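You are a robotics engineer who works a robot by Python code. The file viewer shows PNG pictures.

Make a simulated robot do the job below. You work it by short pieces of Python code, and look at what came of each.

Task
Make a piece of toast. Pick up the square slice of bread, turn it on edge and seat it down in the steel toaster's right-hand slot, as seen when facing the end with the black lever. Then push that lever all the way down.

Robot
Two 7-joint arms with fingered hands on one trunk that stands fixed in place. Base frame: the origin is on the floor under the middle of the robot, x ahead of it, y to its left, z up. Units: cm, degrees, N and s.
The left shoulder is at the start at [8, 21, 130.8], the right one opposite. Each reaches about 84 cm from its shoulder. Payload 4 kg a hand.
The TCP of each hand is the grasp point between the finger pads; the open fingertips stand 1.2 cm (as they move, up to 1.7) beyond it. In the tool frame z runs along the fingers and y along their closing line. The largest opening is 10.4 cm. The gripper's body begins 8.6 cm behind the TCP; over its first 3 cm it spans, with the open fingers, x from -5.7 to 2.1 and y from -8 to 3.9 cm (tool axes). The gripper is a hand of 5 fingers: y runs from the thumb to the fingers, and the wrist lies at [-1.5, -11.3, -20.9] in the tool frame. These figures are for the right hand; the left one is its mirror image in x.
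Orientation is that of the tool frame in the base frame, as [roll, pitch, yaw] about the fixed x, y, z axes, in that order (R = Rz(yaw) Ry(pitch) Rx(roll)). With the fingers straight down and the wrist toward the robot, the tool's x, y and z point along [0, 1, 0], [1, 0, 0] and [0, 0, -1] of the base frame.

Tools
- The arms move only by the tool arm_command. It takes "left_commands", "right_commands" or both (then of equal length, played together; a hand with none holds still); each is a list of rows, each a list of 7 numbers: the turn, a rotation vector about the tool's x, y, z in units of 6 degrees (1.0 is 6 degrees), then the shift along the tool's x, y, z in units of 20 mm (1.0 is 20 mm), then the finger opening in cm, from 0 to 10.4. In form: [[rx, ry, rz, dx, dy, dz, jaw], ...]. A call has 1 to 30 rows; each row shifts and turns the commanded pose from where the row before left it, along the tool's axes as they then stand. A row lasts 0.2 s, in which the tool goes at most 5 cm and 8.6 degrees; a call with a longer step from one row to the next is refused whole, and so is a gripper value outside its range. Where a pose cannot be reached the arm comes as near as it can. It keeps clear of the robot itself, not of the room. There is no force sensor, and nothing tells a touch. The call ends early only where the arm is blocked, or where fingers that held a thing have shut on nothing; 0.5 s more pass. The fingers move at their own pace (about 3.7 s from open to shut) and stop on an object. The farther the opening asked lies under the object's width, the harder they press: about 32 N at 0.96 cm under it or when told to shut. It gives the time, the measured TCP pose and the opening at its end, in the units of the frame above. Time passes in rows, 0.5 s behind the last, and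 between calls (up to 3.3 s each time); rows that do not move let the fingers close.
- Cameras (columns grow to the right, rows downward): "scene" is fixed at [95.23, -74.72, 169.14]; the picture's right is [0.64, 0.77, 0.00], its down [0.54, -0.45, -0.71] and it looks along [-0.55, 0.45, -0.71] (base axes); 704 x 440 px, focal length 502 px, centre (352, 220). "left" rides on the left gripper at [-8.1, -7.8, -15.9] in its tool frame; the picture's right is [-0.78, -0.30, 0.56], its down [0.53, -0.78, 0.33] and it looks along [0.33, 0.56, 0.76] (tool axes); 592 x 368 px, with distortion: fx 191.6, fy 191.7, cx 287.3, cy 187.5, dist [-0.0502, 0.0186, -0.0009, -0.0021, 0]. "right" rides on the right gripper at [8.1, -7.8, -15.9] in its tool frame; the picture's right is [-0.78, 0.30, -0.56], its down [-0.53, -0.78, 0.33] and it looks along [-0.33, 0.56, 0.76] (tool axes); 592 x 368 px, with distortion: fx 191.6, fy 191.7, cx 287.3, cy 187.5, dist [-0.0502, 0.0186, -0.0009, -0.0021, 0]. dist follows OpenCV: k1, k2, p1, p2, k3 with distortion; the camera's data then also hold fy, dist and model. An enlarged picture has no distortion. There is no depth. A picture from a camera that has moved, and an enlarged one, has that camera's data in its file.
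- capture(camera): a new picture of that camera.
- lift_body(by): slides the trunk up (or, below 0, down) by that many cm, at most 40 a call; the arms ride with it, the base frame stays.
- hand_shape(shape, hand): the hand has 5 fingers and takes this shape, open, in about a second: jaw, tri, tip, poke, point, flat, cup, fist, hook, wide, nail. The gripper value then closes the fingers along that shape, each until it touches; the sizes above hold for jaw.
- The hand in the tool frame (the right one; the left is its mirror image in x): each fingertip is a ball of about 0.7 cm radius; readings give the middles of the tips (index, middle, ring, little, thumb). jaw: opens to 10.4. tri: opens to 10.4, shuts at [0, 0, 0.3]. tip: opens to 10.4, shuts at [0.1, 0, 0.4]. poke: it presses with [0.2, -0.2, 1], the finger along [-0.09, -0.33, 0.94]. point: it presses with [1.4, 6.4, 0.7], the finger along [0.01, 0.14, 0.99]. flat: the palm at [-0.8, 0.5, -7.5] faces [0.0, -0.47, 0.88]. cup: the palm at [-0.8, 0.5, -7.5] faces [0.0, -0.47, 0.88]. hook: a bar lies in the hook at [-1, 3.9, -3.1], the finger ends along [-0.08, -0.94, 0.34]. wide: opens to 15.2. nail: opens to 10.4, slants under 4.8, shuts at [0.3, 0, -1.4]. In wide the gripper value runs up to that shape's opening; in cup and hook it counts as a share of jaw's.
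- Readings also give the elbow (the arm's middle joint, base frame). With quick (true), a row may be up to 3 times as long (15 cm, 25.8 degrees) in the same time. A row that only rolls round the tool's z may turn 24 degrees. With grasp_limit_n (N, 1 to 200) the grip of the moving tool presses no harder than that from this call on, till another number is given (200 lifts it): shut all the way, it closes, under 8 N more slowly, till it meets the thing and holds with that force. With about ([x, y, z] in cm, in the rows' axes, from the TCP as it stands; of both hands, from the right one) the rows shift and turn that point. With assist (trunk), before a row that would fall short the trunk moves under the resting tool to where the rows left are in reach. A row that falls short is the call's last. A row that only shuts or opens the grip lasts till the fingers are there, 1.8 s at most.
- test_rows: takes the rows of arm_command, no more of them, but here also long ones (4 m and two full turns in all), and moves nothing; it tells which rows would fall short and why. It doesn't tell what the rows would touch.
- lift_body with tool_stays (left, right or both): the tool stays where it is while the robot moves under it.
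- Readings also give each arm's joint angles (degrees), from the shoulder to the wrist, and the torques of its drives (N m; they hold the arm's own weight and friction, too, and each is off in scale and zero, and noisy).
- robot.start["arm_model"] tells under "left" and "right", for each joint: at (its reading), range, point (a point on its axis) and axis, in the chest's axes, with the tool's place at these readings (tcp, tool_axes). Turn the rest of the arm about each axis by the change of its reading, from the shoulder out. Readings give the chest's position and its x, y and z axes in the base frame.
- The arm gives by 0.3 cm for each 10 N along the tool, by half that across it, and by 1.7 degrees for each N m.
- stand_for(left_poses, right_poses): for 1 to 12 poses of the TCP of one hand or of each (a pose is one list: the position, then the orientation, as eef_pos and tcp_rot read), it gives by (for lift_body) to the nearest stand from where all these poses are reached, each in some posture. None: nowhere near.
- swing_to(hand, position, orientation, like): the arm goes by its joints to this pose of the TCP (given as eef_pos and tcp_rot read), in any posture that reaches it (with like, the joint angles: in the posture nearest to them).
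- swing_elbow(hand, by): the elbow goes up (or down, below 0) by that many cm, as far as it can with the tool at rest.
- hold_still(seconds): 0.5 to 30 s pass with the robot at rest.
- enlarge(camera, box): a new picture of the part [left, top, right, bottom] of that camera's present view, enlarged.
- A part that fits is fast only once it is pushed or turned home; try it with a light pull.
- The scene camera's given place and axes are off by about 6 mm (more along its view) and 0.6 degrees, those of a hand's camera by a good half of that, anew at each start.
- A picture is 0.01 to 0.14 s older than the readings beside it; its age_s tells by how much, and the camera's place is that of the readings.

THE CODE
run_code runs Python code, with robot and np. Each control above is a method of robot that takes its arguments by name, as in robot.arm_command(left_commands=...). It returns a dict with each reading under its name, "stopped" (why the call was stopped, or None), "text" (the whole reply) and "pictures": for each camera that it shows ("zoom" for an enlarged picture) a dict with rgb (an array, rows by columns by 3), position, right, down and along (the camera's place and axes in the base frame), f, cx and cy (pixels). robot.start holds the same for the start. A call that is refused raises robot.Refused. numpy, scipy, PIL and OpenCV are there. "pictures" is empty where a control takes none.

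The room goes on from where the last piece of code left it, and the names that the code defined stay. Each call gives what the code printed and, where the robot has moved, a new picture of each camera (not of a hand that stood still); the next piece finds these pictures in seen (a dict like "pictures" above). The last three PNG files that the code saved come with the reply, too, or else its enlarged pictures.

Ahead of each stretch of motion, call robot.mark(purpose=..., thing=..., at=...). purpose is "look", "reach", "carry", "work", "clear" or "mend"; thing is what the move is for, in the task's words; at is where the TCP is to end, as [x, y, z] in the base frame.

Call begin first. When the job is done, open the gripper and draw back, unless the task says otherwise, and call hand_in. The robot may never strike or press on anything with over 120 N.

Request:
begin()

```text
The code runs in /workdir/runs/start0.
time: 0.0
left_eef_pos: [48.57, -8.99, 123.14]
left_tcp_rot: [-179.9, -0.1, 90.0]
left_gripper_width: 10.38
left_shape: jaw
left_fingertips: [[-0.55, 5.75, 0.3], [1.08, 5.91, 0.44], [2.72, 5.96, 0.03], [4.27, 5.73, -1.95], [0.02, -5.94, 0.22]]
left_joint angles: [-1.0, 109.0, -83.7, 81.8, -108.8, 94.0, -98.9]
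left_joint torques: [0.24, 12.33, 4.56, -2.16, -0.76, -0.2, -0.05]
left_elbow: [36.41, 22.5, 140.35]
right_eef_pos: [31.0, -47.2, 130.18]
right_tcp_rot: [-180.0, -0.1, 90.0]
right_gripper_width: 10.39
right_shape: jaw
right_fingertips: [[0.62, 5.83, 0.23], [-1.1, 5.95, 0.41], [-2.75, 5.9, 0.02], [-4.23, 5.71, -1.87], [0.02, -5.93, 0.3]]
right_joint angles: [97.3, 84.4, -32.7, 98.5, 93.0, -110.3, -0.2]
right_joint torques: [1.69, 13.18, 2.55, 0.26, -0.04, 0.63, -0.08]
right_elbow: [3.18, -50.15, 126.28]
trunk travel left (down, up): [-68.3, 15.7]
chest position: [0.17, -0.16, 130.74]
chest axes: [[1.0, 0.0, -0.002], [0.0, 1.0, 0.0017], [0.002, -0.0017, 1.0]]
at 0 s; pictures: scene, right, left
```

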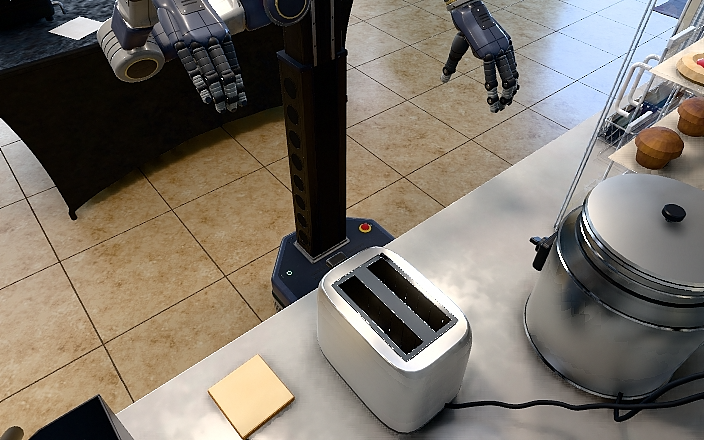

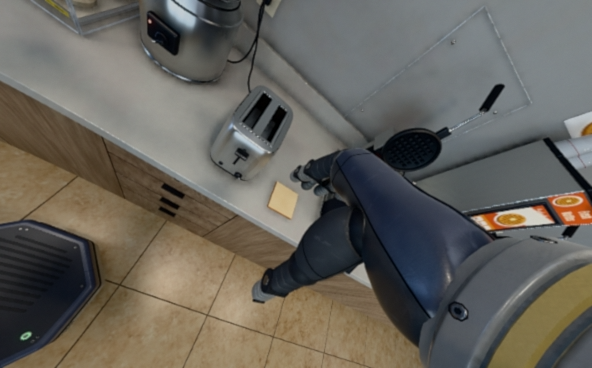

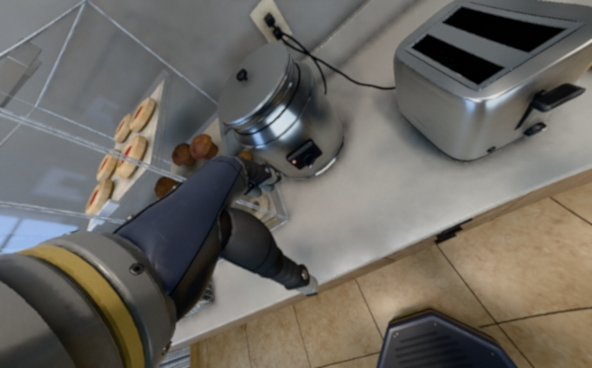

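```python
import json
print(robot.start.keys())
print(robot.start['arm_model'])
for k,v in robot.start['pictures'].items():
    print(k,{a:(b if a!='rgb' else b.shape) for a,b in v.items()})
from PIL import Image
def save(p,name):
    Image.fromarray(np.asarray(p['rgb']).astype(np.uint8)).save(name)
z1=robot.enlarge(camera='scene',box=[180,330,330,440])['pictures']['zoom']
z2=robot.enlarge(camera='scene',box=[290,230,500,440])['pictures']['zoom']
z3=robot.enlarge(camera='right',box=[190,70,340,230])['pictures']['zoom']
for i,z in enumerate([z1,z2,z3]):
    save(z,f'z{i+1}.png'); print({a:(b if a!='rgb' else b.shape) for a,b in z.items()})
```

```text
dict_keys(['stopped', 'text', 'time', 'left_eef_pos', 'left_tcp_rot', 'left_gripper_width', 'left_shape', 'left_fingertips', 'left_joint angles', 'left_joint torques', 'left_elbow', 'right_eef_pos', 'right_tcp_rot', 'right_gripper_width', 'right_shape', 'right_fingertips', 'right_joint angles', 'right_joint torques', 'right_elbow', 'trunk travel left (down, up)', 'chest position', 'chest axes', 'pictures', 'arm_model'])
{'left': {'at': [-1.01, 109.04, -83.7, 81.8, -108.84, 93.97, -98.93], 'range': [[-107.0, 107.0], [-66.0, 124.0], [-147.0, 147.0], [2.0, 147.0], [-164.0, 164.0], [-115.0, 115.0], [-172.0, 172.0]], 'point': [[7.72, 21.23, 6.99], [7.73, 21.22, -0.01], [16.23, 21.07, 2.94], [36.17, 22.72, 9.63], [35.07, 13.01, 10.46], [36.74, -7.08, 13.54], [40.97, -7.1, 7.96]], 'axis': [[-0.002, 0.0017, 1.0], [-0.0176, -0.9998, 0.0016], [-0.9445, 0.0161, -0.3282], [0.3243, -0.117, -0.9387], [-0.0818, 0.9851, -0.151], [0.7872, 0.1568, 0.5965], [-0.6042, 0.0018, 0.7969]], 'slides': [False, False, False, False, False, False, False], 'tcp': [48.15, -8.63, -7.35], 'tool_axes': [[-0.0002, 1.0, -0.0023], [1.0, 0.0002, 0.0029], [0.0029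, -0.0023, -1.0]]}, 'right': {'at': [97.27, 84.36, -32.74, 98.5, 92.97, -110.33, -0.19], 'range': [[-107.0, 107.0], [-66.0, 124.0], [-147.0, 147.0], [2.0, 147.0], [-164.0, 164.0], [-115.0, 115.0], [-172.0, 172.0]], 'point': [[7.72, -20.77, 7.06], [7.73, -20.78, 0.06], [6.6, -29.67, -0.81], [2.91, -50.1, -4.53], [8.16, -48.12, 3.52], [19.12, -48.15, 20.72], [23.35, -48.17, 15.15]], 'axis': [[0.002, -0.0017, -1.0], [-0.992, 0.1265, -0.0022], [-0.1257, -0.9873, -0.097], [-0.8422, 0.0545, 0.5363], [0.5371, -0.0016, 0.8435], [-0.0031, -1.0, 0.0001], [0.6044, -0.0019, -0.7967]], 'slides': [False, False, False, False, False, False, False], 'tcp': [30.54, -46.7, -0.16], 'tool_axes': [[0.0004, 1.0, -0.0021], [1.0, -0.0004, 0.0033], [0.0033, -0.0021, -1.0]]}}
scene {'position': array([ 95.23, -74.72, 169.14]), 'right': array([0.6372, 0.7707, 0.    ]), 'down': array([ 0.5449, -0.4505, -0.7072]), 'along': array([-0.5451,  0.4506, -0.707 ]), 'f': 501.5, 'cx': 352.0, 'cy': 220.0, 'age_s': 0.049, 'rgb': (440, 704, 3)}
right {'position': array([ 23.23, -39.12, 146.27]), 'right': array([ 0.296 , -0.7758,  0.5572]), 'down': array([-0.7776, -0.5345, -0.3311]), 'along': array([ 0.5547, -0.3353, -0.7615]), 'f': 191.6, 'cx': 287.3, 'cy': 187.5, 'fy': 191.7, 'dist': array([-0.0502,  0.0186, -0.0009, -0.0021,  0.    ]), 'model': 'radial', 'age_s': 0.032, 'rgb': (368, 592, 3)}
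left {'position': array([ 40.79, -17.16, 139.02]), 'right': array([-0.296 , -0.7757, -0.5572]), 'down': array([-0.7775,  0.5346, -0.3311]), 'along': array([ 0.5548,  0.3352, -0.7614]), 'f': 191.6, 'cx': 287.3, 'cy': 187.5, 'fy': 191.7, 'dist': array([-0.0502,  0.0186, -0.0009, -0.0021,  0.    ]), 'model': 'radial', 'age_s': 0.044, 'rgb': (368, 592, 3)}
{'position': array([ 95.23, -74.72, 169.14]), 'right': array([0.6372, 0.7707, 0.    ]), 'down': array([ 0.5449, -0.4505, -0.7072]), 'along': array([-0.5451,  0.4506, -0.707 ]), 'f': 2006.2, 'cx': 740.0, 'cy': -440.0, 'age_s': 0.049, 'rgb': (440, 704, 3)}
{'position': array([ 95.23, -74.72, 169.14]), 'right': array([0.6372, 0.7707, 0.    ]), 'down': array([ 0.5449, -0.4505, -0.7072]), 'along': array([-0.5451,  0.4506, -0.707 ]), 'f': 1050.9, 'cx': 261.9, 'cy': -21.0, 'age_s': 0.049, 'rgb': (440, 704, 3)}
{'position': array([ 23.23, -39.12, 146.27]), 'right': array([ 0.296 , -0.7758,  0.5572]), 'down': array([-0.7776, -0.5345, -0.3311]), 'along': array([ 0.5547, -0.3353, -0.7615]), 'f': 438.6, 'cx': 347.7, 'cy': 274.5, 'age_s': 0.032, 'rgb': (373, 592, 3)}
at 0 s; pictures: z1.png, z2.png, z3.png
```

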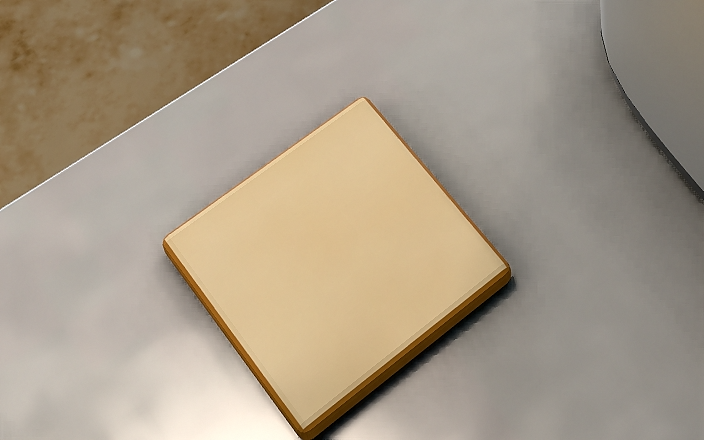

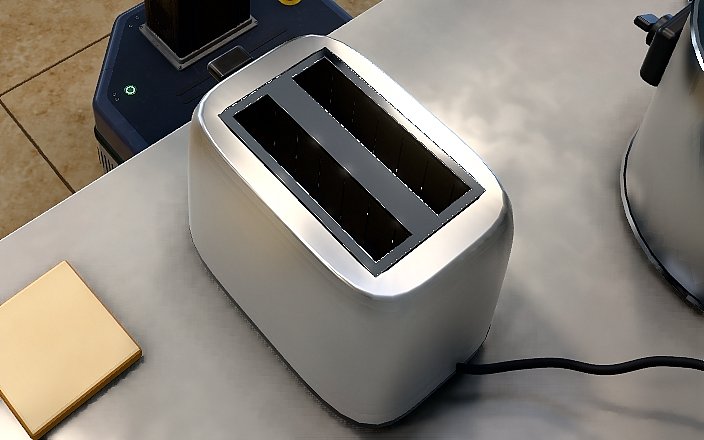

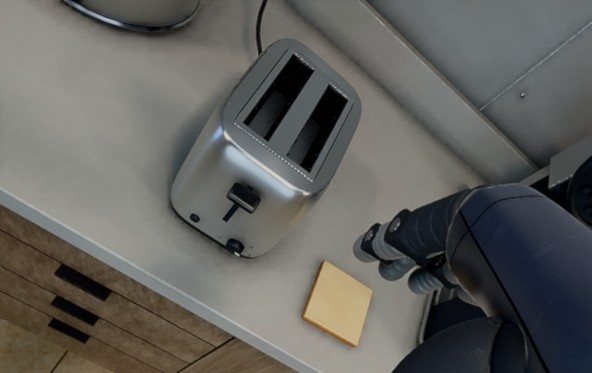

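```python
z4=robot.enlarge(camera='right',box=[252,175,312,225])['pictures']['zoom']
z5=robot.enlarge(camera='right',box=[205,80,300,185])['pictures']['zoom']
z6=robot.enlarge(camera='left',box=[385,0,592,170])['pictures']['zoom']
for i,z in enumerate([z4,z5,z6]):
    im=Image.fromarray(z['rgb']); im=im.resize((im.width*2,im.height*2),Image.LANCZOS); im.save(f'z{i+4}.png'); print({a:(b if a!='rgb' else b.shape) for a,b in z.items()})
```

```text
{'position': array([ 23.23, -39.12, 146.27]), 'right': array([ 0.296 , -0.7758,  0.5572]), 'down': array([-0.7776, -0.5345, -0.3311]), 'along': array([ 0.5547, -0.3353, -0.7615]), 'f': 1426.9, 'cx': 335.3, 'cy': 93.2, 'age_s': 0.032, 'rgb': (373, 592, 3)}
{'position': array([ 23.23, -39.12, 146.27]), 'right': array([ 0.296 , -0.7758,  0.5572]), 'down': array([-0.7776, -0.5345, -0.3311]), 'along': array([ 0.5547, -0.3353, -0.7615]), 'f': 669.4, 'cx': 419.0, 'cy': 381.7, 'age_s': 0.032, 'rgb': (373, 592, 3)}
{'position': array([ 40.79, -17.16, 139.02]), 'right': array([-0.296 , -0.7757, -0.5572]), 'down': array([-0.7775,  0.5346, -0.3311]), 'along': array([ 0.5548,  0.3352, -0.7614]), 'f': 405.0, 'cx': -66.5, 'cy': 409.5, 'age_s': 0.044, 'rgb': (373, 592, 3)}
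at 0 s; pictures: z4.png, z5.png, z6.png
```

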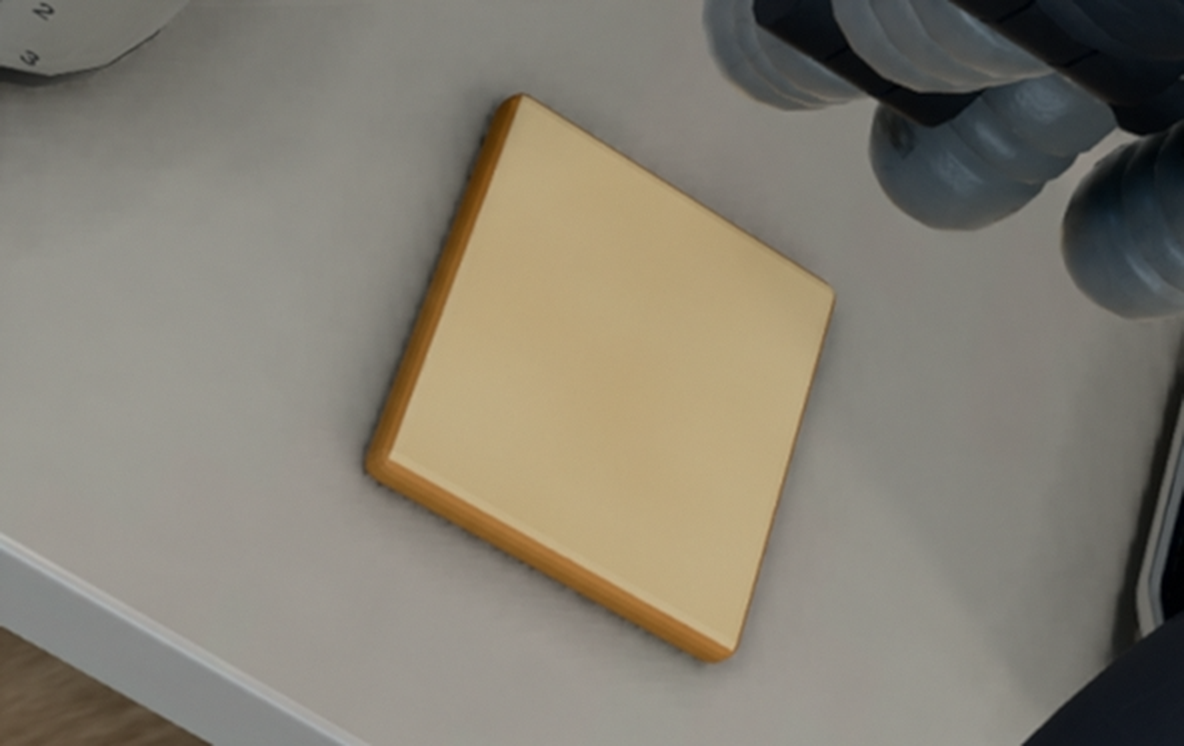

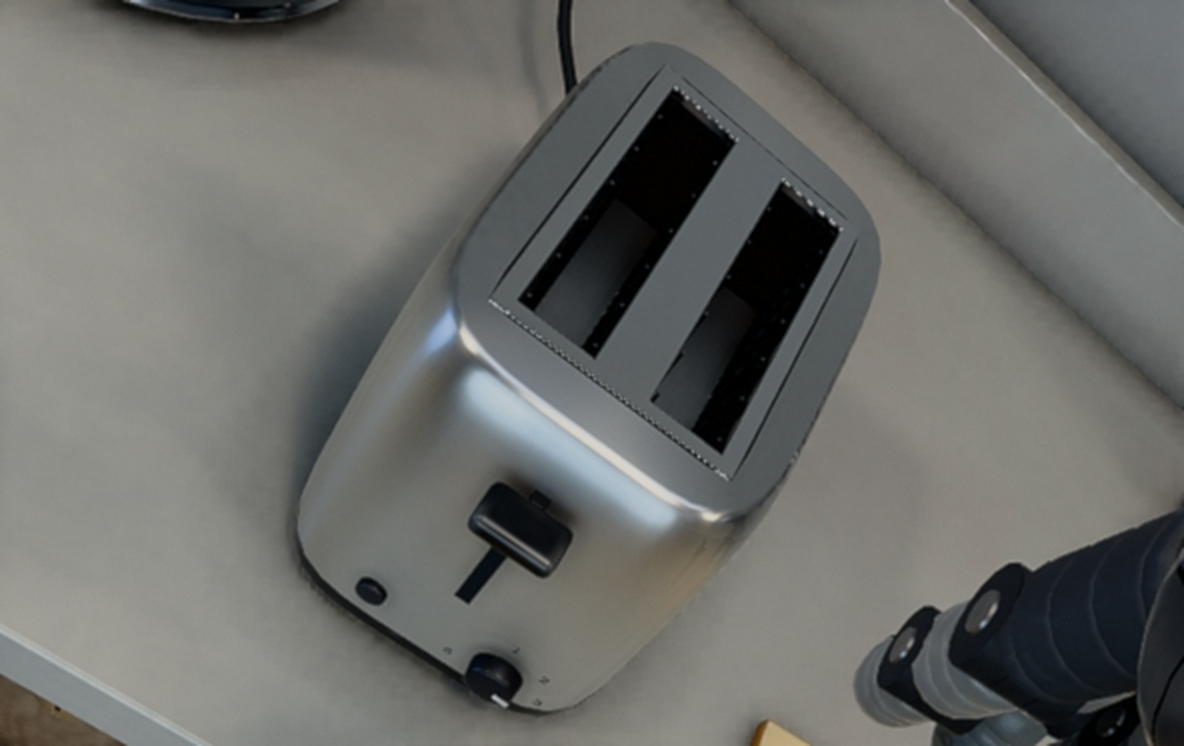

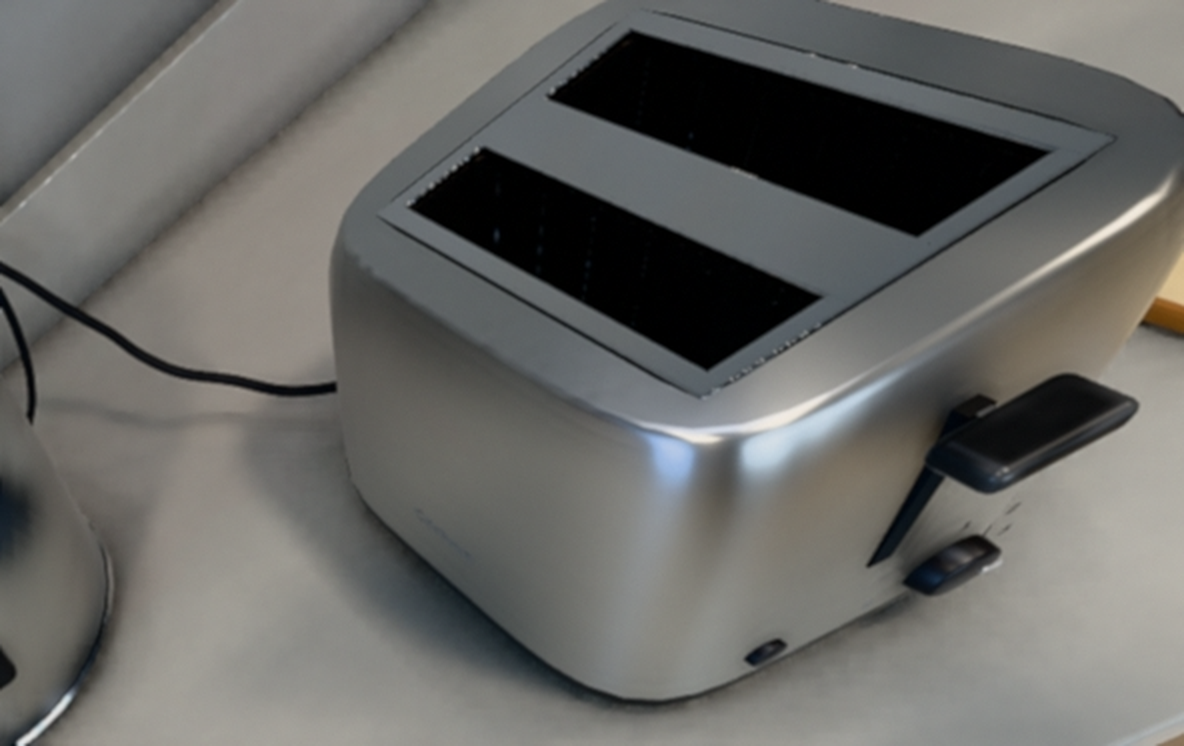

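```python
np.set_printoptions(precision=2,suppress=True,linewidth=150)
import cv2
from scipy.spatial.transform import Rotation as Rot
def ray(p,u,v):
    if 'dist' in p and p.get('dist') is not None:
        K=np.array([[p['f'],0,p['cx']],[0,p.get('fy',p['f']),p['cy']],[0,0,1]])
        x,y=cv2.undistortPoints(np.array([[[u,v]]],float),K,np.array(p['dist'])).ravel()
    else:
        x=(u-p['cx'])/p['f']; y=(v-p['cy'])/p['f']
    d=np.array(p['right'])*x+np.array(p['down'])*y+np.array(p['along'])
    return np.array(p['position'],float),d/np.linalg.norm(d)
def tri(rays):
    A=np.zeros((3,3));b=np.zeros(3)
    for o,d in rays:
        M=np.eye(3)-np.outer(d,d);A+=M;b+=M@o
    X=np.linalg.solve(A,b)
    return X,np.array([np.linalg.norm(np.cross(X-o,d)) for o,d in rays])
def onz(r,z):
    o,d=r; return o+d*(z-o[2])/d[2]
def proj(p,X):
    X=np.atleast_2d(X)-np.array(p['position'])
    c=np.stack([X@p['right'],X@p['down'],X@p['along']],1)
    if 'dist' in p and p.get('dist') is not None:
        K=np.array([[p['f'],0,p['cx']],[0,p.get('fy',p['f']),p['cy']],[0,0,1]])
        return cv2.projectPoints(c,np.zeros(3),np.zeros(3),K,np.array(p['dist']))[0].reshape(-1,2)
    return np.stack([p['cx']+p['f']*c[:,0]/c[:,2],p['cy']+p['f']*c[:,1]/c[:,2]],1)
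S={'R_fr':((233,117),(722,453),(1051,151)),'R_fl':((267,94),(651,401),(918,237)),'R_bl':((412,236),(783,181),(549,97)),'R_br':((376,262),(842,230),(632,30)),
'L_fr':((291,77),(594,358),(823,296)),'L_fl':((324,57),(518,300),(707,371)),'L_bl':((472,189),(675,89),(409,207)),'L_br':((438,214),(737,141),(482,148))}
P={}
for k,(a,b,c) in S.items():
    rs=[ray(z2,*a),ray(z5,b[0]/2,b[1]/2),ray(z6,c[0]/2,c[1]/2)]
    P[k]=tri(rs)[0]
    print(k,*tri(rs),tri(rs[1:])[0],tri(rs[:2])[0],tri(rs[::2])[0])
B={'fl':((364,97),(387,460)),'fr':((164,241),(736,652)),'bl':((509,267),(523,94)),'br':((304,431),(835,290))}
for k,(a,b) in B.items():
    print(k,*tri([ray(z1,*a),ray(z4,b[0]/2,b[1]/2)]))
```

```text
R_fr [ 58.63 -46.45 108.96] [0.54 0.5  0.51] [ 58.91 -46.29 108.83] [ 58.67 -46.7  109.43] [ 58.38 -46.46 108.56]
R_fl [ 58.56 -43.23 108.98] [0.54 0.48 0.49] [ 58.86 -43.07 108.84] [ 58.58 -43.49 109.42] [ 58.32 -43.22 108.6 ]
R_bl [ 73.49 -43.36 108.91] [0.54 0.68 0.51] [ 73.5  -43.07 109.09] [ 73.55 -43.62 109.41] [ 73.27 -43.37 108.37]
R_br [ 73.46 -46.52 108.99] [0.59 0.68 0.58] [ 73.74 -46.32 108.95] [ 73.48 -46.81 109.55] [ 73.22 -46.5  108.43]
L_fr [ 58.51 -40.78 109.04] [0.62 0.48 0.48] [ 58.82 -40.56 108.93] [ 58.49 -41.06 109.45] [ 58.3  -40.8  108.67]
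L_fl [ 58.54 -37.56 109.01] [0.59 0.49 0.45] [ 58.78 -37.32 108.97] [ 58.54 -37.85 109.4 ] [ 58.32 -37.57 108.62]
L_bl [ 73.46 -37.68 108.92] [0.49 0.65 0.47] [ 73.42 -37.42 109.13] [ 73.53 -37.94 109.37] [ 73.26 -37.66 108.41]
L_br [ 73.46 -40.83 108.95] [0.59 0.67 0.54] [ 73.69 -40.6  108.97] [ 73.48 -41.15 109.46] [ 73.24 -40.8  108.42]
fl [ 51.36 -58.75  93.1 ] [0.26 0.26]
fr [ 51.85 -68.41  93.26] [0.22 0.22]
bl [ 61.51 -58.31  93.22] [0.31 0.31]
br [ 61.95 -67.93  93.3 ] [0.29 0.29]
at 0 s; pictures: none, as the robot has not moved
```

```python
def onplane(r,ax,val):
    o,d=r; return o+d*(val-o[ax])/d[ax]
for uv in [(617,197),(657,232),(725,287),(755,313)]:
    print(onplane(ray(z5,uv[0]/2,uv[1]/2),0,73.7))
def zoom(cam,box,name,s=2):
    z=robot.enlarge(camera=cam,box=[int(b) for b in box])['pictures']['zoom']
    im=Image.fromarray(z['rgb']); im=im.resize((im.width*s,im.height*s),Image.LANCZOS); im.save(name)
    q=dict(z); q['rgb']=np.array(im); q['f']=z['f']*s; q['cx']=z['cx']*s; q['cy']=z['cy']*s
    return q
a1=zoom('scene',[190,348,320,440],'a1.png')
a2=zoom('left',[545,60,592,110],'a2.png')
a3=zoom('scene',[400,0,580,125],'a3.png')
```

```text
[ 73.7  -37.98 103.14]
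[ 73.7  -40.24 103.03]
[ 73.7  -44.1  103.04]
[ 73.7  -45.91 102.97]
at 0 s; pictures: a1.png, a2.png, a3.png
```

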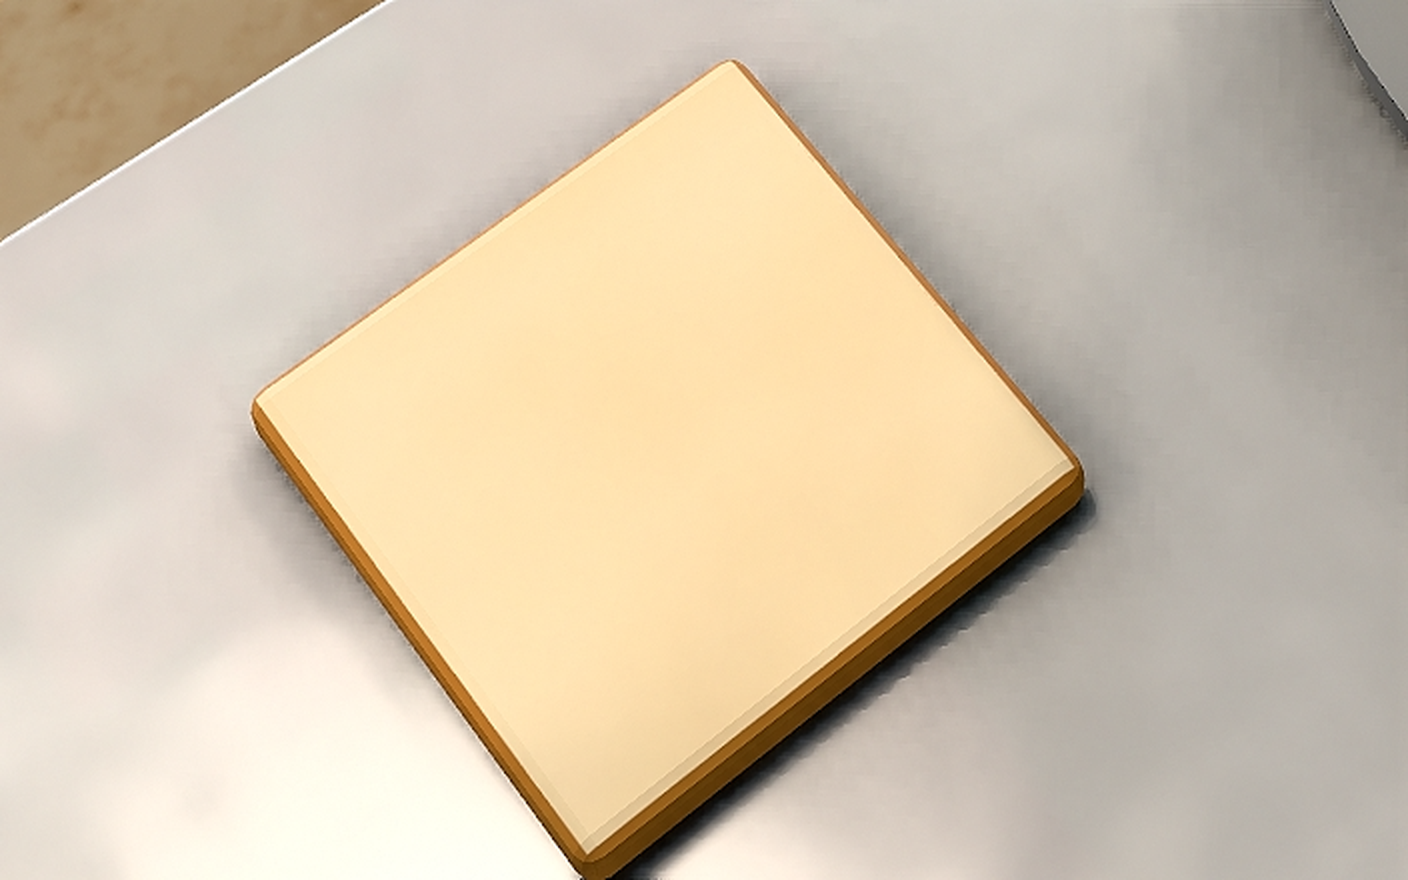

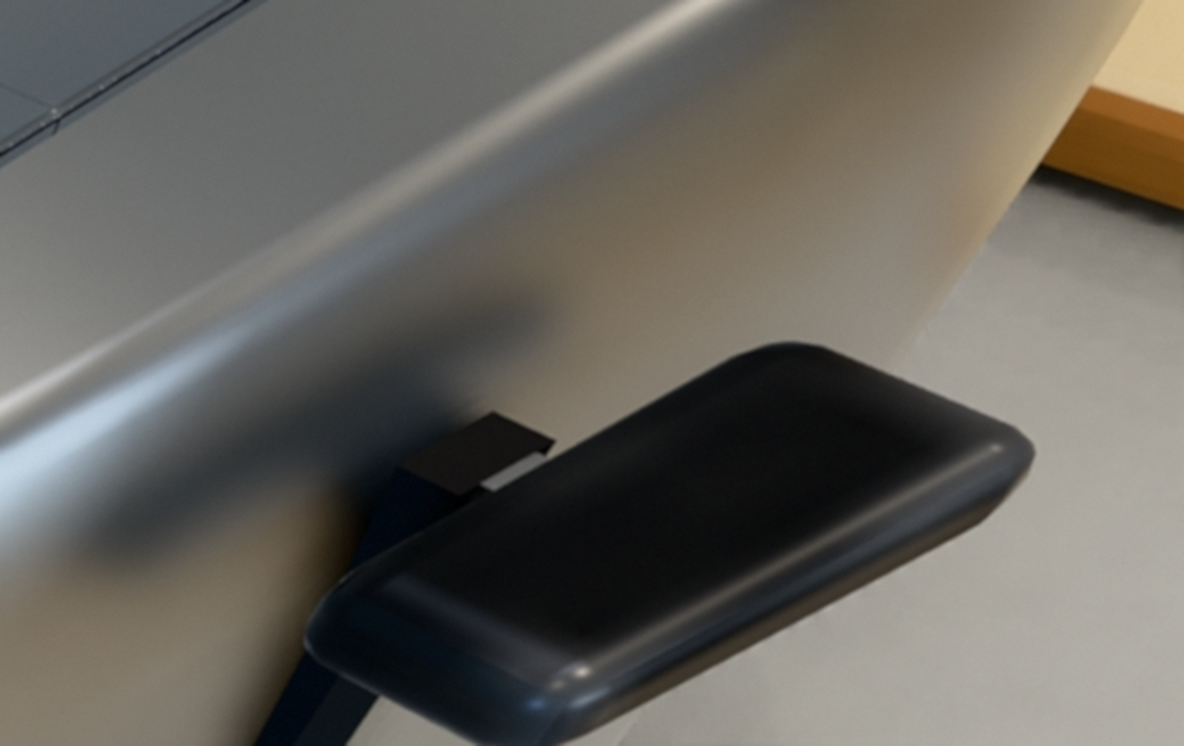

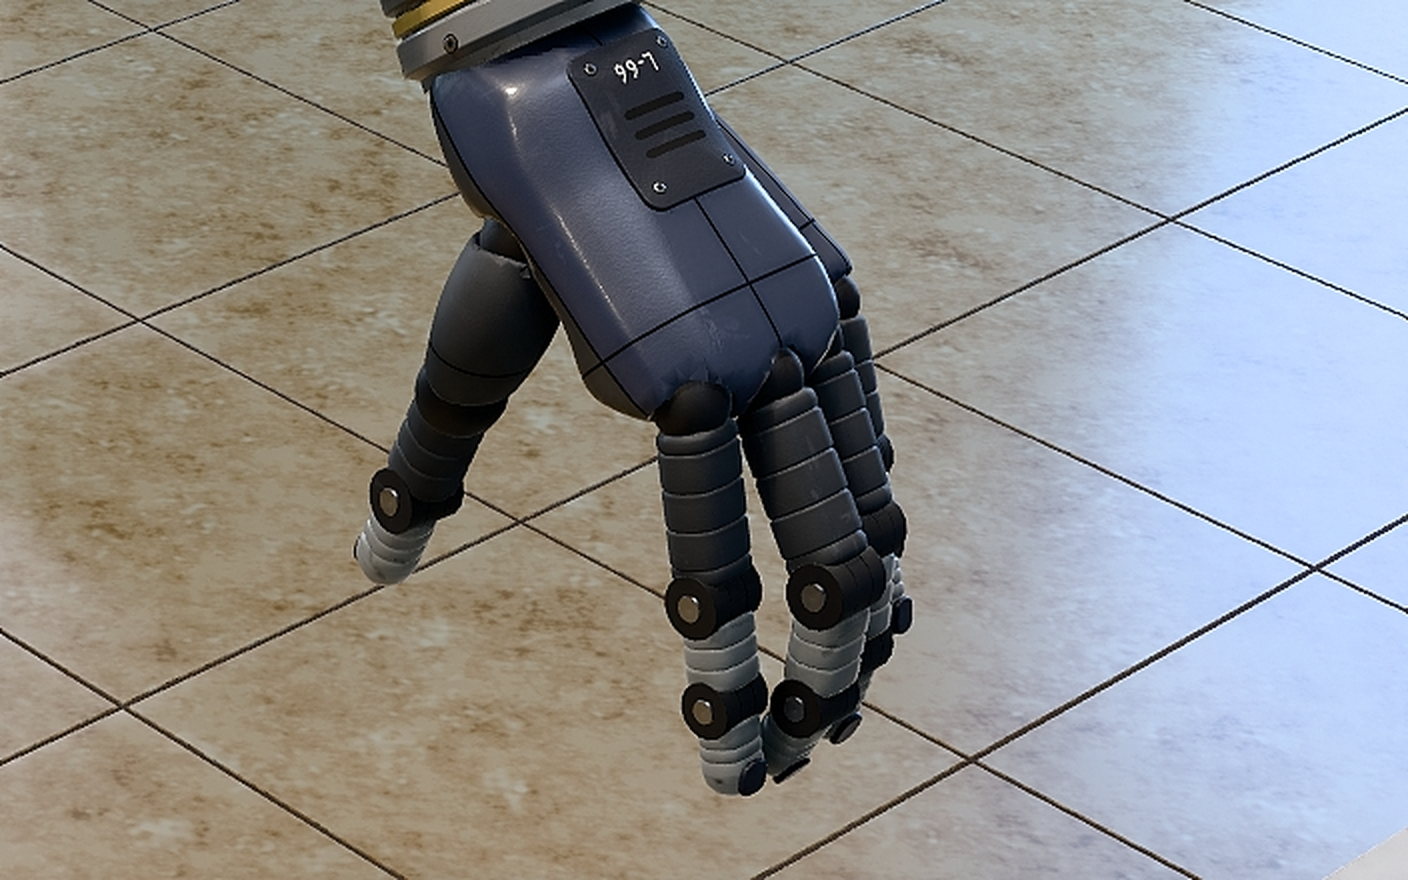

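```python
sp=robot.start['pictures']
print(proj(sp['scene'],sp['left']['position']),proj(sp['scene'],sp['right']['position']))
def pose(r,h='right'):
    return np.array(r[h+'_eef_pos'],float),Rot.from_euler('xyz',r[h+'_tcp_rot'],degrees=True).as_matrix()
from PIL import ImageDraw
def draw(q,pts,name,rad=None,lines=()):
    im=Image.fromarray(q['rgb']).copy(); d=ImageDraw.Draw(im)
    for X in pts:
        u,v=proj(q,X)[0]
        r=4 if rad is None else rad*q['f']/((X-q['position'])@q['along'])
        d.ellipse([u-r,v-r,u+r,v+r],outline=(255,0,0))
    for L in lines:
        uv=proj(q,np.array(L)); d.line([tuple(x) for x in uv],fill=(0,255,0))
    im.save(name)
def tips(r,h='right'):
    p,R=pose(r,h); return np.array(r[h+'_fingertips'])@R.T+p
draw(a3,tips(robot.start,'left'),'a3.png',0.7)
a4=zoom('scene',[90,0,290,125],'a4.png')
draw(a4,tips(robot.start,'right'),'a4.png',0.7)
a5=zoom('scene',[0,300,224,440],'a5.png')
```

```text
[[415.07  -3.63]] [[222.58 -54.39]]
at 0 s; pictures: a3.png, a4.png, a5.png
```

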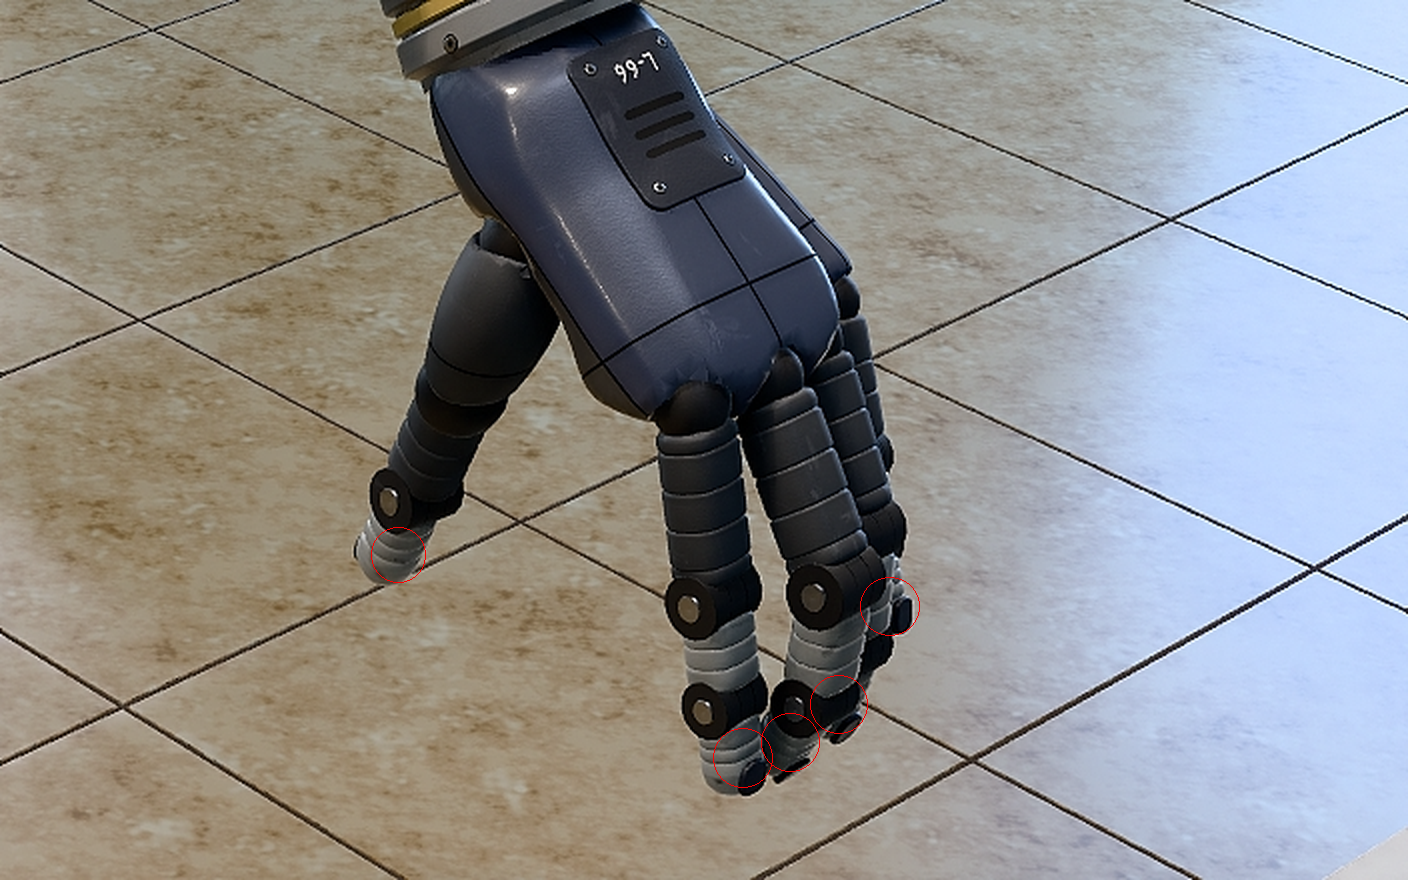

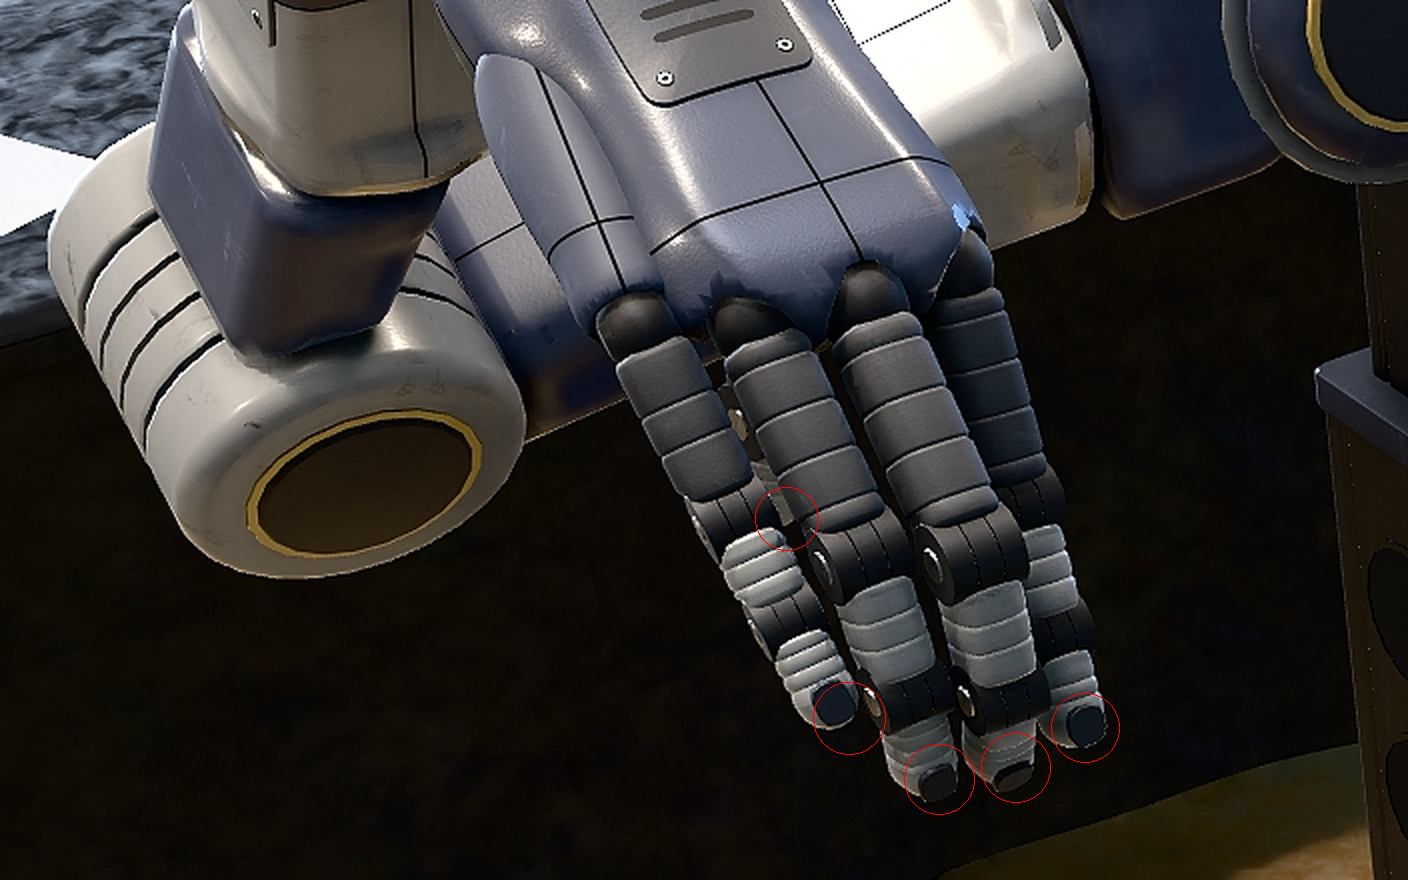

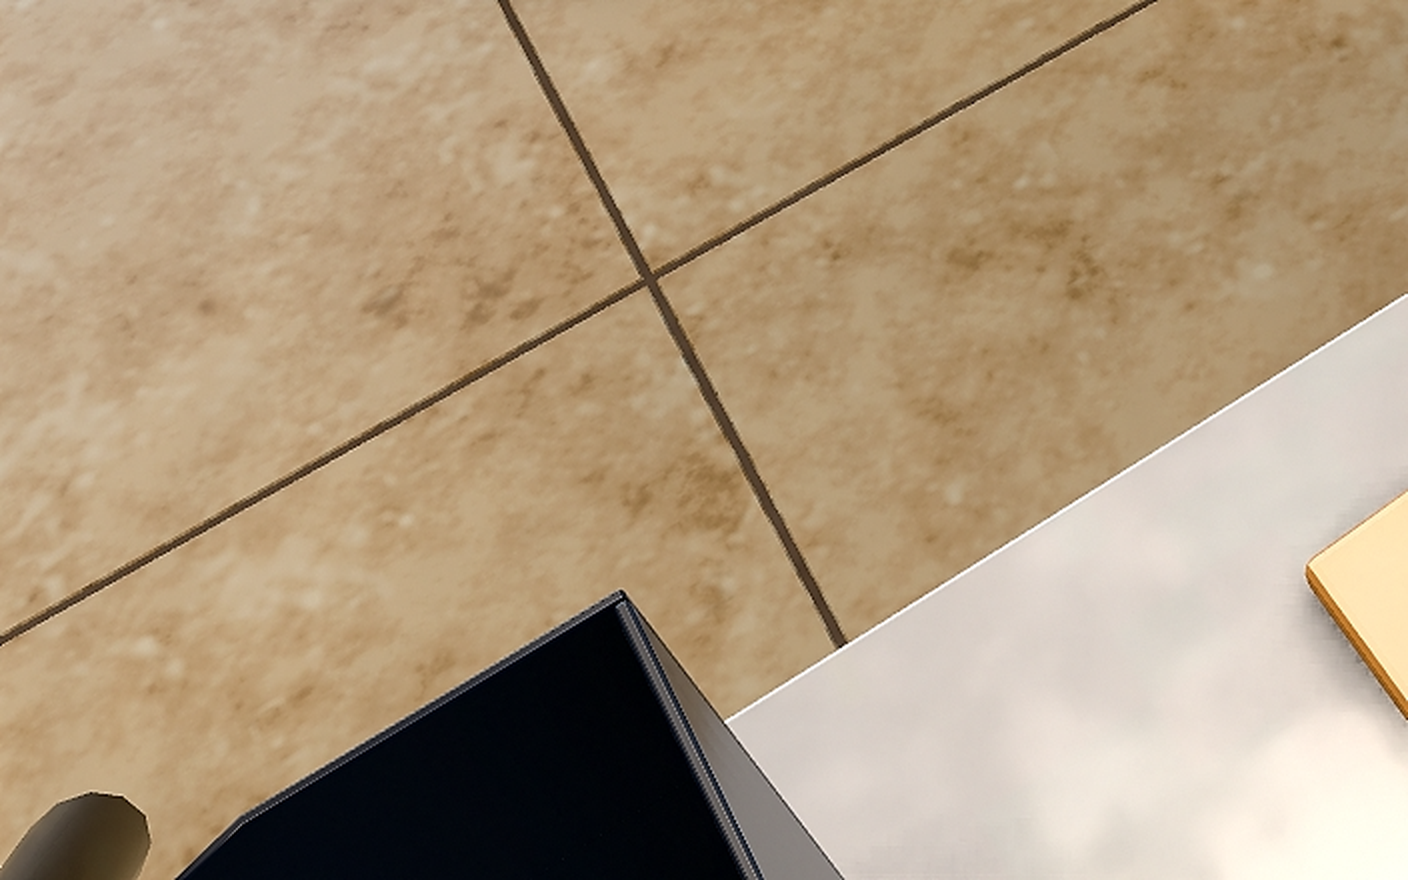

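```python
a6=zoom('right',[270,70,592,310],'a6.png')
for z in [92,100,105,110,120,130]:
    print(z,onz(ray(a5,622,592),z),onz(ray(a5,100,800),z),onz(ray(a5,840,878),z))
print('counter edge',onz(ray(a5,728,718),91.3),onz(ray(a5,1406,295),91.3),onz(ray(z4,0,533/2),91.3),onz(ray(z4,372/2,745/2),91.3))
a7=zoom('right',[262,178,302,222],'a7.png')
a8=zoom('right',[222,138,262,183],'a8.png')
```

```text
92 [ 40.38 -82.39  92.  ] [ 37.57 -94.18  92.  ] [ 50.93 -80.96  92.  ]
100 [ 46.07 -81.59 100.  ] [ 43.55 -92.16 100.  ] [ 55.53 -80.31 100.  ]
105 [ 49.62 -81.1  105.  ] [ 47.29 -90.9  105.  ] [ 58.4  -79.91 105.  ]
110 [ 53.18 -80.6  110.  ] [ 51.02 -89.64 110.  ] [ 61.27 -79.51 110.  ]
120 [ 60.29 -79.6  120.  ] [ 58.5  -87.11 120.  ] [ 67.01 -78.7  120.  ]
130 [ 67.4  -78.61 130.  ] [ 65.97 -84.59 130.  ] [ 72.75 -77.89 130.  ]
counter edge [ 44.9  -81.61  91.3 ] [ 45.13 -62.47  91.3 ] [ 46.26 -51.96  91.3 ] [ 46.32 -61.41  91.3 ]
at 0 s; pictures: a6.png, a7.png, a8.png
```

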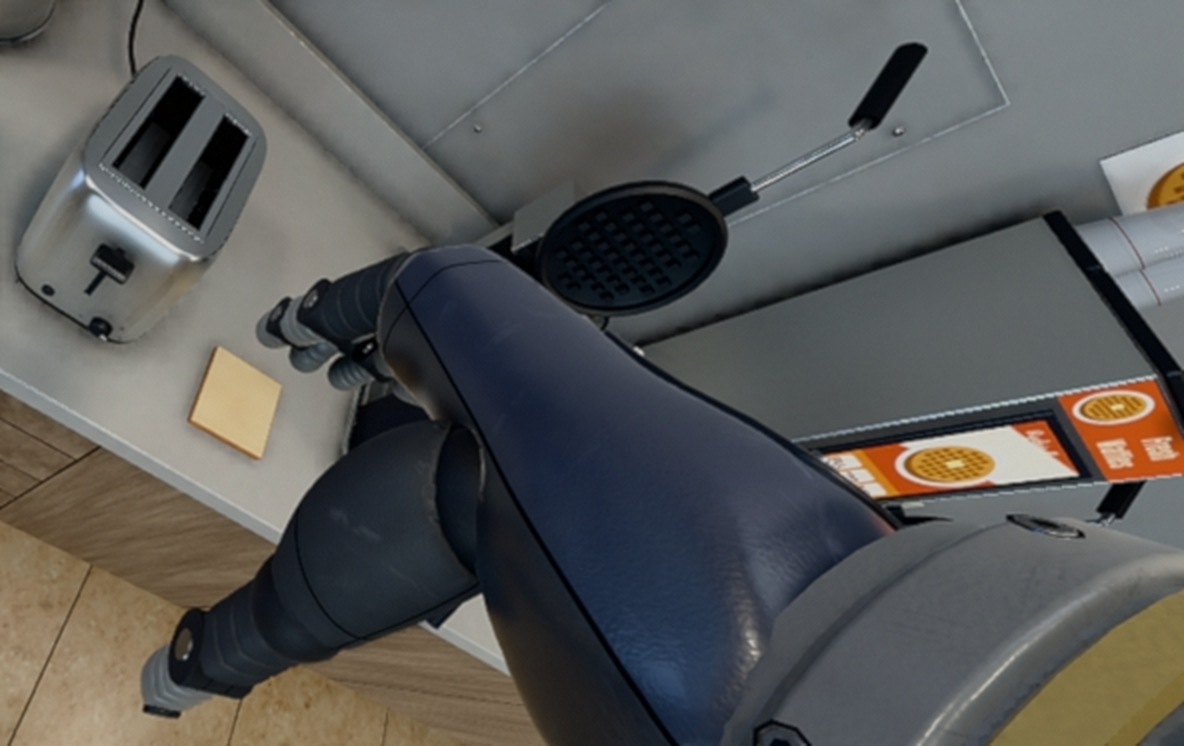

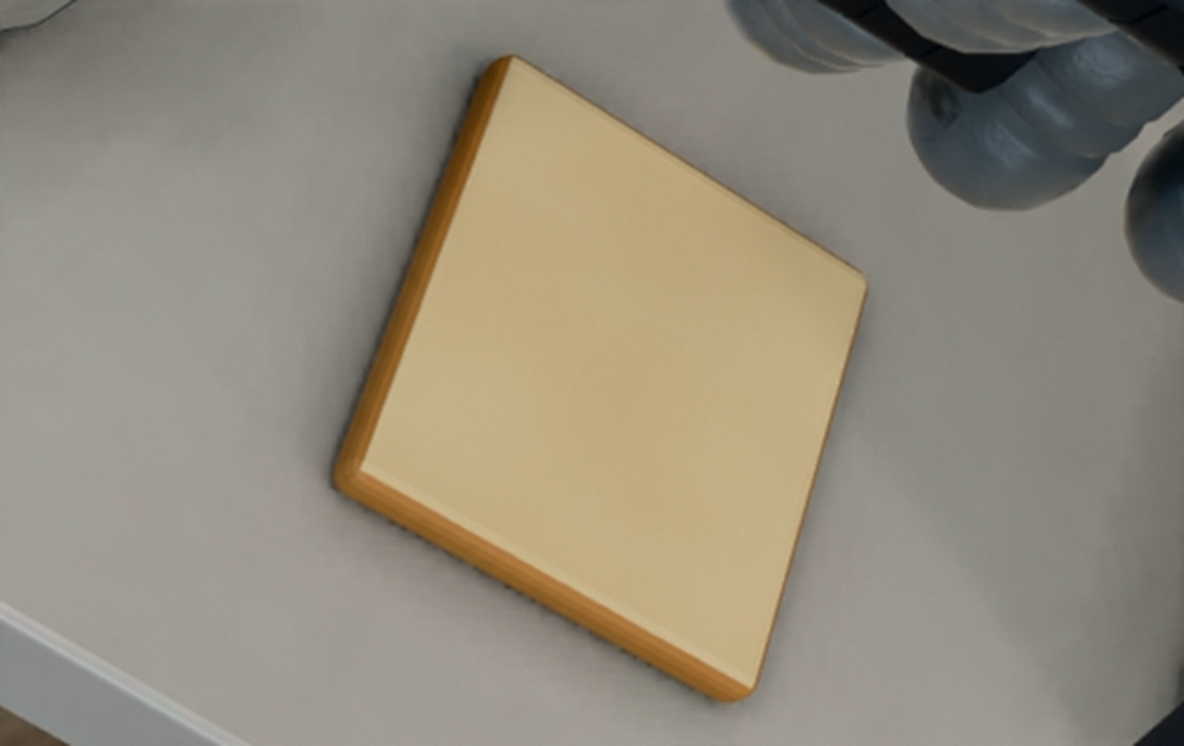

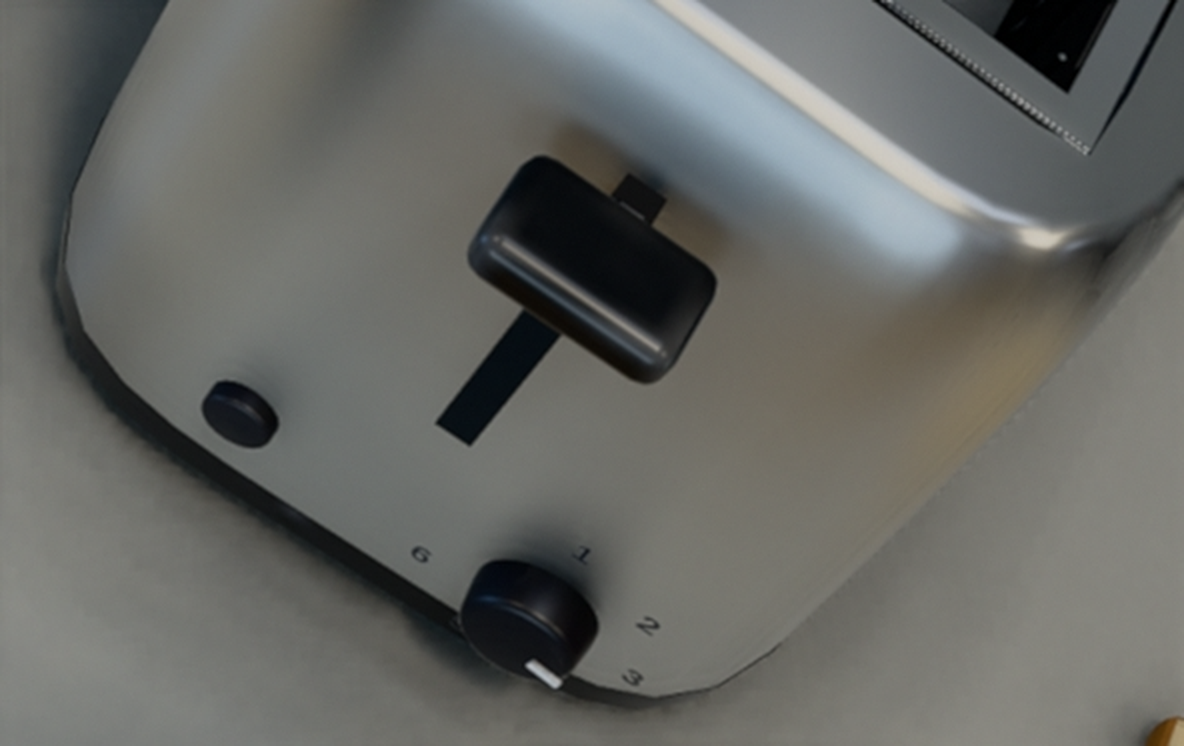

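```python
from scipy.optimize import least_squares
def corr(q,c):
    R=np.stack([q['right'],q['down'],q['along']],1)
    R2=R@Rot.from_rotvec(np.radians(c[:3])).as_matrix()
    o=dict(q); o['position']=np.array(q['position'])+R@c[3:6]; o['right'],o['down'],o['along']=R2.T
    return o
OBS=[] # (cam, pic, name, uv, sigma_px)
for k,(a,b,c) in S.items():
    OBS+= [('scene',z2,k,a,1.0),('right',z5,k,(b[0]/2,b[1]/2),0.8),('left',z6,k,(c[0]/2,c[1]/2),0.8)]
# corners of the pale face
for k,a,b in [('B_fl',(731,59),(359,470)),('B_fr',(257,402),(754,691)),('B_bl',(1076,467),(513,55)),('B_br',(586,856),(868,277))]:
    OBS+=[('scene',a1,k,a,4),('right',a7,k,b,3)]
OBS+=[('right',a8,'G_tl',(630,174),2),('left',a2,'G_tl',(398,466),3),('right',a8,'G_tr',(667,199),2),('left',a2,'G_tr',(493,411),3)]
KNOWN={}
tl=tips(robot.start,'left');tr=tips(robot.start,'right')
for n,X,pic,uv in [('lt',tl[4],a3,(387,555)),('li',tl[0],a3,(731,765)),('ri',tr[0],a4,(1072,716)),('rr',tr[2],a4,(921,766)),('rm',tr[1],a4,(1000,757))]:
    KNOWN[n]=X; OBS.append(('scene',pic,n,uv,7))
def bundle(extra=None,verbose=True):
    names=sorted({o[2] for o in OBS}-set(KNOWN))
    X0=[tri([ray(o[1],*o[3]) for o in OBS if o[2]==n])[0] for n in names]
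    cams=['scene','right','left']
    def unpack(x):
        C={c:x[6*i:6*i+6] for i,c in enumerate(cams)}
        Q={n:x[18+3*i:21+3*i] for i,n in enumerate(names)}; Q.update(KNOWN); return C,Q
    def f(x):
        C,Q=unpack(x); r=[]
        for cam,pic,n,uv,s in OBS: r+=list((proj(corr(pic,C[cam]),Q[n])[0]-uv)/s)
        r+=list(C['scene']/[.4,.4,.4,.4,.4,.8])+list(C['right']/[.25,.25,.25,.25,.25,.4])+list(C['left']/[.25,.25,.25,.25,.25,.4])
        zs=np.array([Q[k][2] for k in S]); r+=list((zs-zs.mean())/0.02)
        zs=np.array([Q[k][2] for k in Q if k.startswith('B_')]); r+=list((zs-zs.mean())/0.02)
        if extra: r+=list(extra(C,Q))
        return np.array(r)
    s=least_squares(f,np.concatenate([np.zeros(18)]+X0))
    C,Q=unpack(s.x); sd=np.sqrt(np.diag(np.linalg.inv(s.jac.T@s.jac)))
    if verbose:
        print('cost',s.cost,len(s.fun)); print(C)
        for i,n in enumerate(names): print(n,Q[n],sd[18+3*i:21+3*i])
    return C,Q
C,Q=bundle()
for a,b in [('B_fl','B_fr'),('B_bl','B_br'),('B_fl','B_bl'),('B_fr','B_br')]:
    d=Q[b]-Q[a]; print(a,b,np.linalg.norm(d),np.degrees(np.arctan2(d[1],d[0])))
```

```text
cost 12.961464961692482 112
{'scene': array([-0.12,  0.1 , -0.37,  0.3 , -0.06, -0.05]), 'right': array([-0.12, -0.2 ,  0.2 , -0.1 ,  0.23,  0.74]), 'left': array([ 0.22, -0.11, -0.14, -0.04, -0.05, -0.59])}
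B_bl [ 61.59 -58.14  92.49] [0.18 0.15 0.27]
B_br [ 62.   -67.76  92.49] [0.19 0.17 0.27]
B_fl [ 51.43 -58.56  92.49] [0.18 0.15 0.27]
B_fr [ 51.87 -68.2   92.49] [0.19 0.17 0.27]
G_tl [ 54.52 -41.79 106.  ] [0.14 0.13 0.2 ]
G_tr [ 54.49 -42.45 106.07] [0.14 0.13 0.2 ]
L_bl [ 73.61 -37.82 108.92] [0.16 0.15 0.18]
L_br [ 73.59 -40.95 108.93] [0.17 0.15 0.18]
L_fl [ 58.65 -37.69 108.93] [0.14 0.13 0.18]
L_fr [ 58.63 -40.91 108.94] [0.14 0.13 0.18]
R_bl [ 73.6  -43.5  108.93] [0.17 0.14 0.18]
R_br [ 73.57 -46.63 108.93] [0.17 0.14 0.18]
R_fl [ 58.63 -43.36 108.93] [0.14 0.13 0.18]
R_fr [ 58.67 -46.57 108.93] [0.15 0.13 0.18]
B_fl B_fr 9.65256414862557 -87.37965949409748
B_bl B_br 9.62574776757783 -87.51859802377766
B_fl B_bl 10.162356076084949 2.3721542098763133
B_fr B_br 10.138933710330992 2.5232830356939293
at 0 s; pictures: none, as the robot has not moved
```

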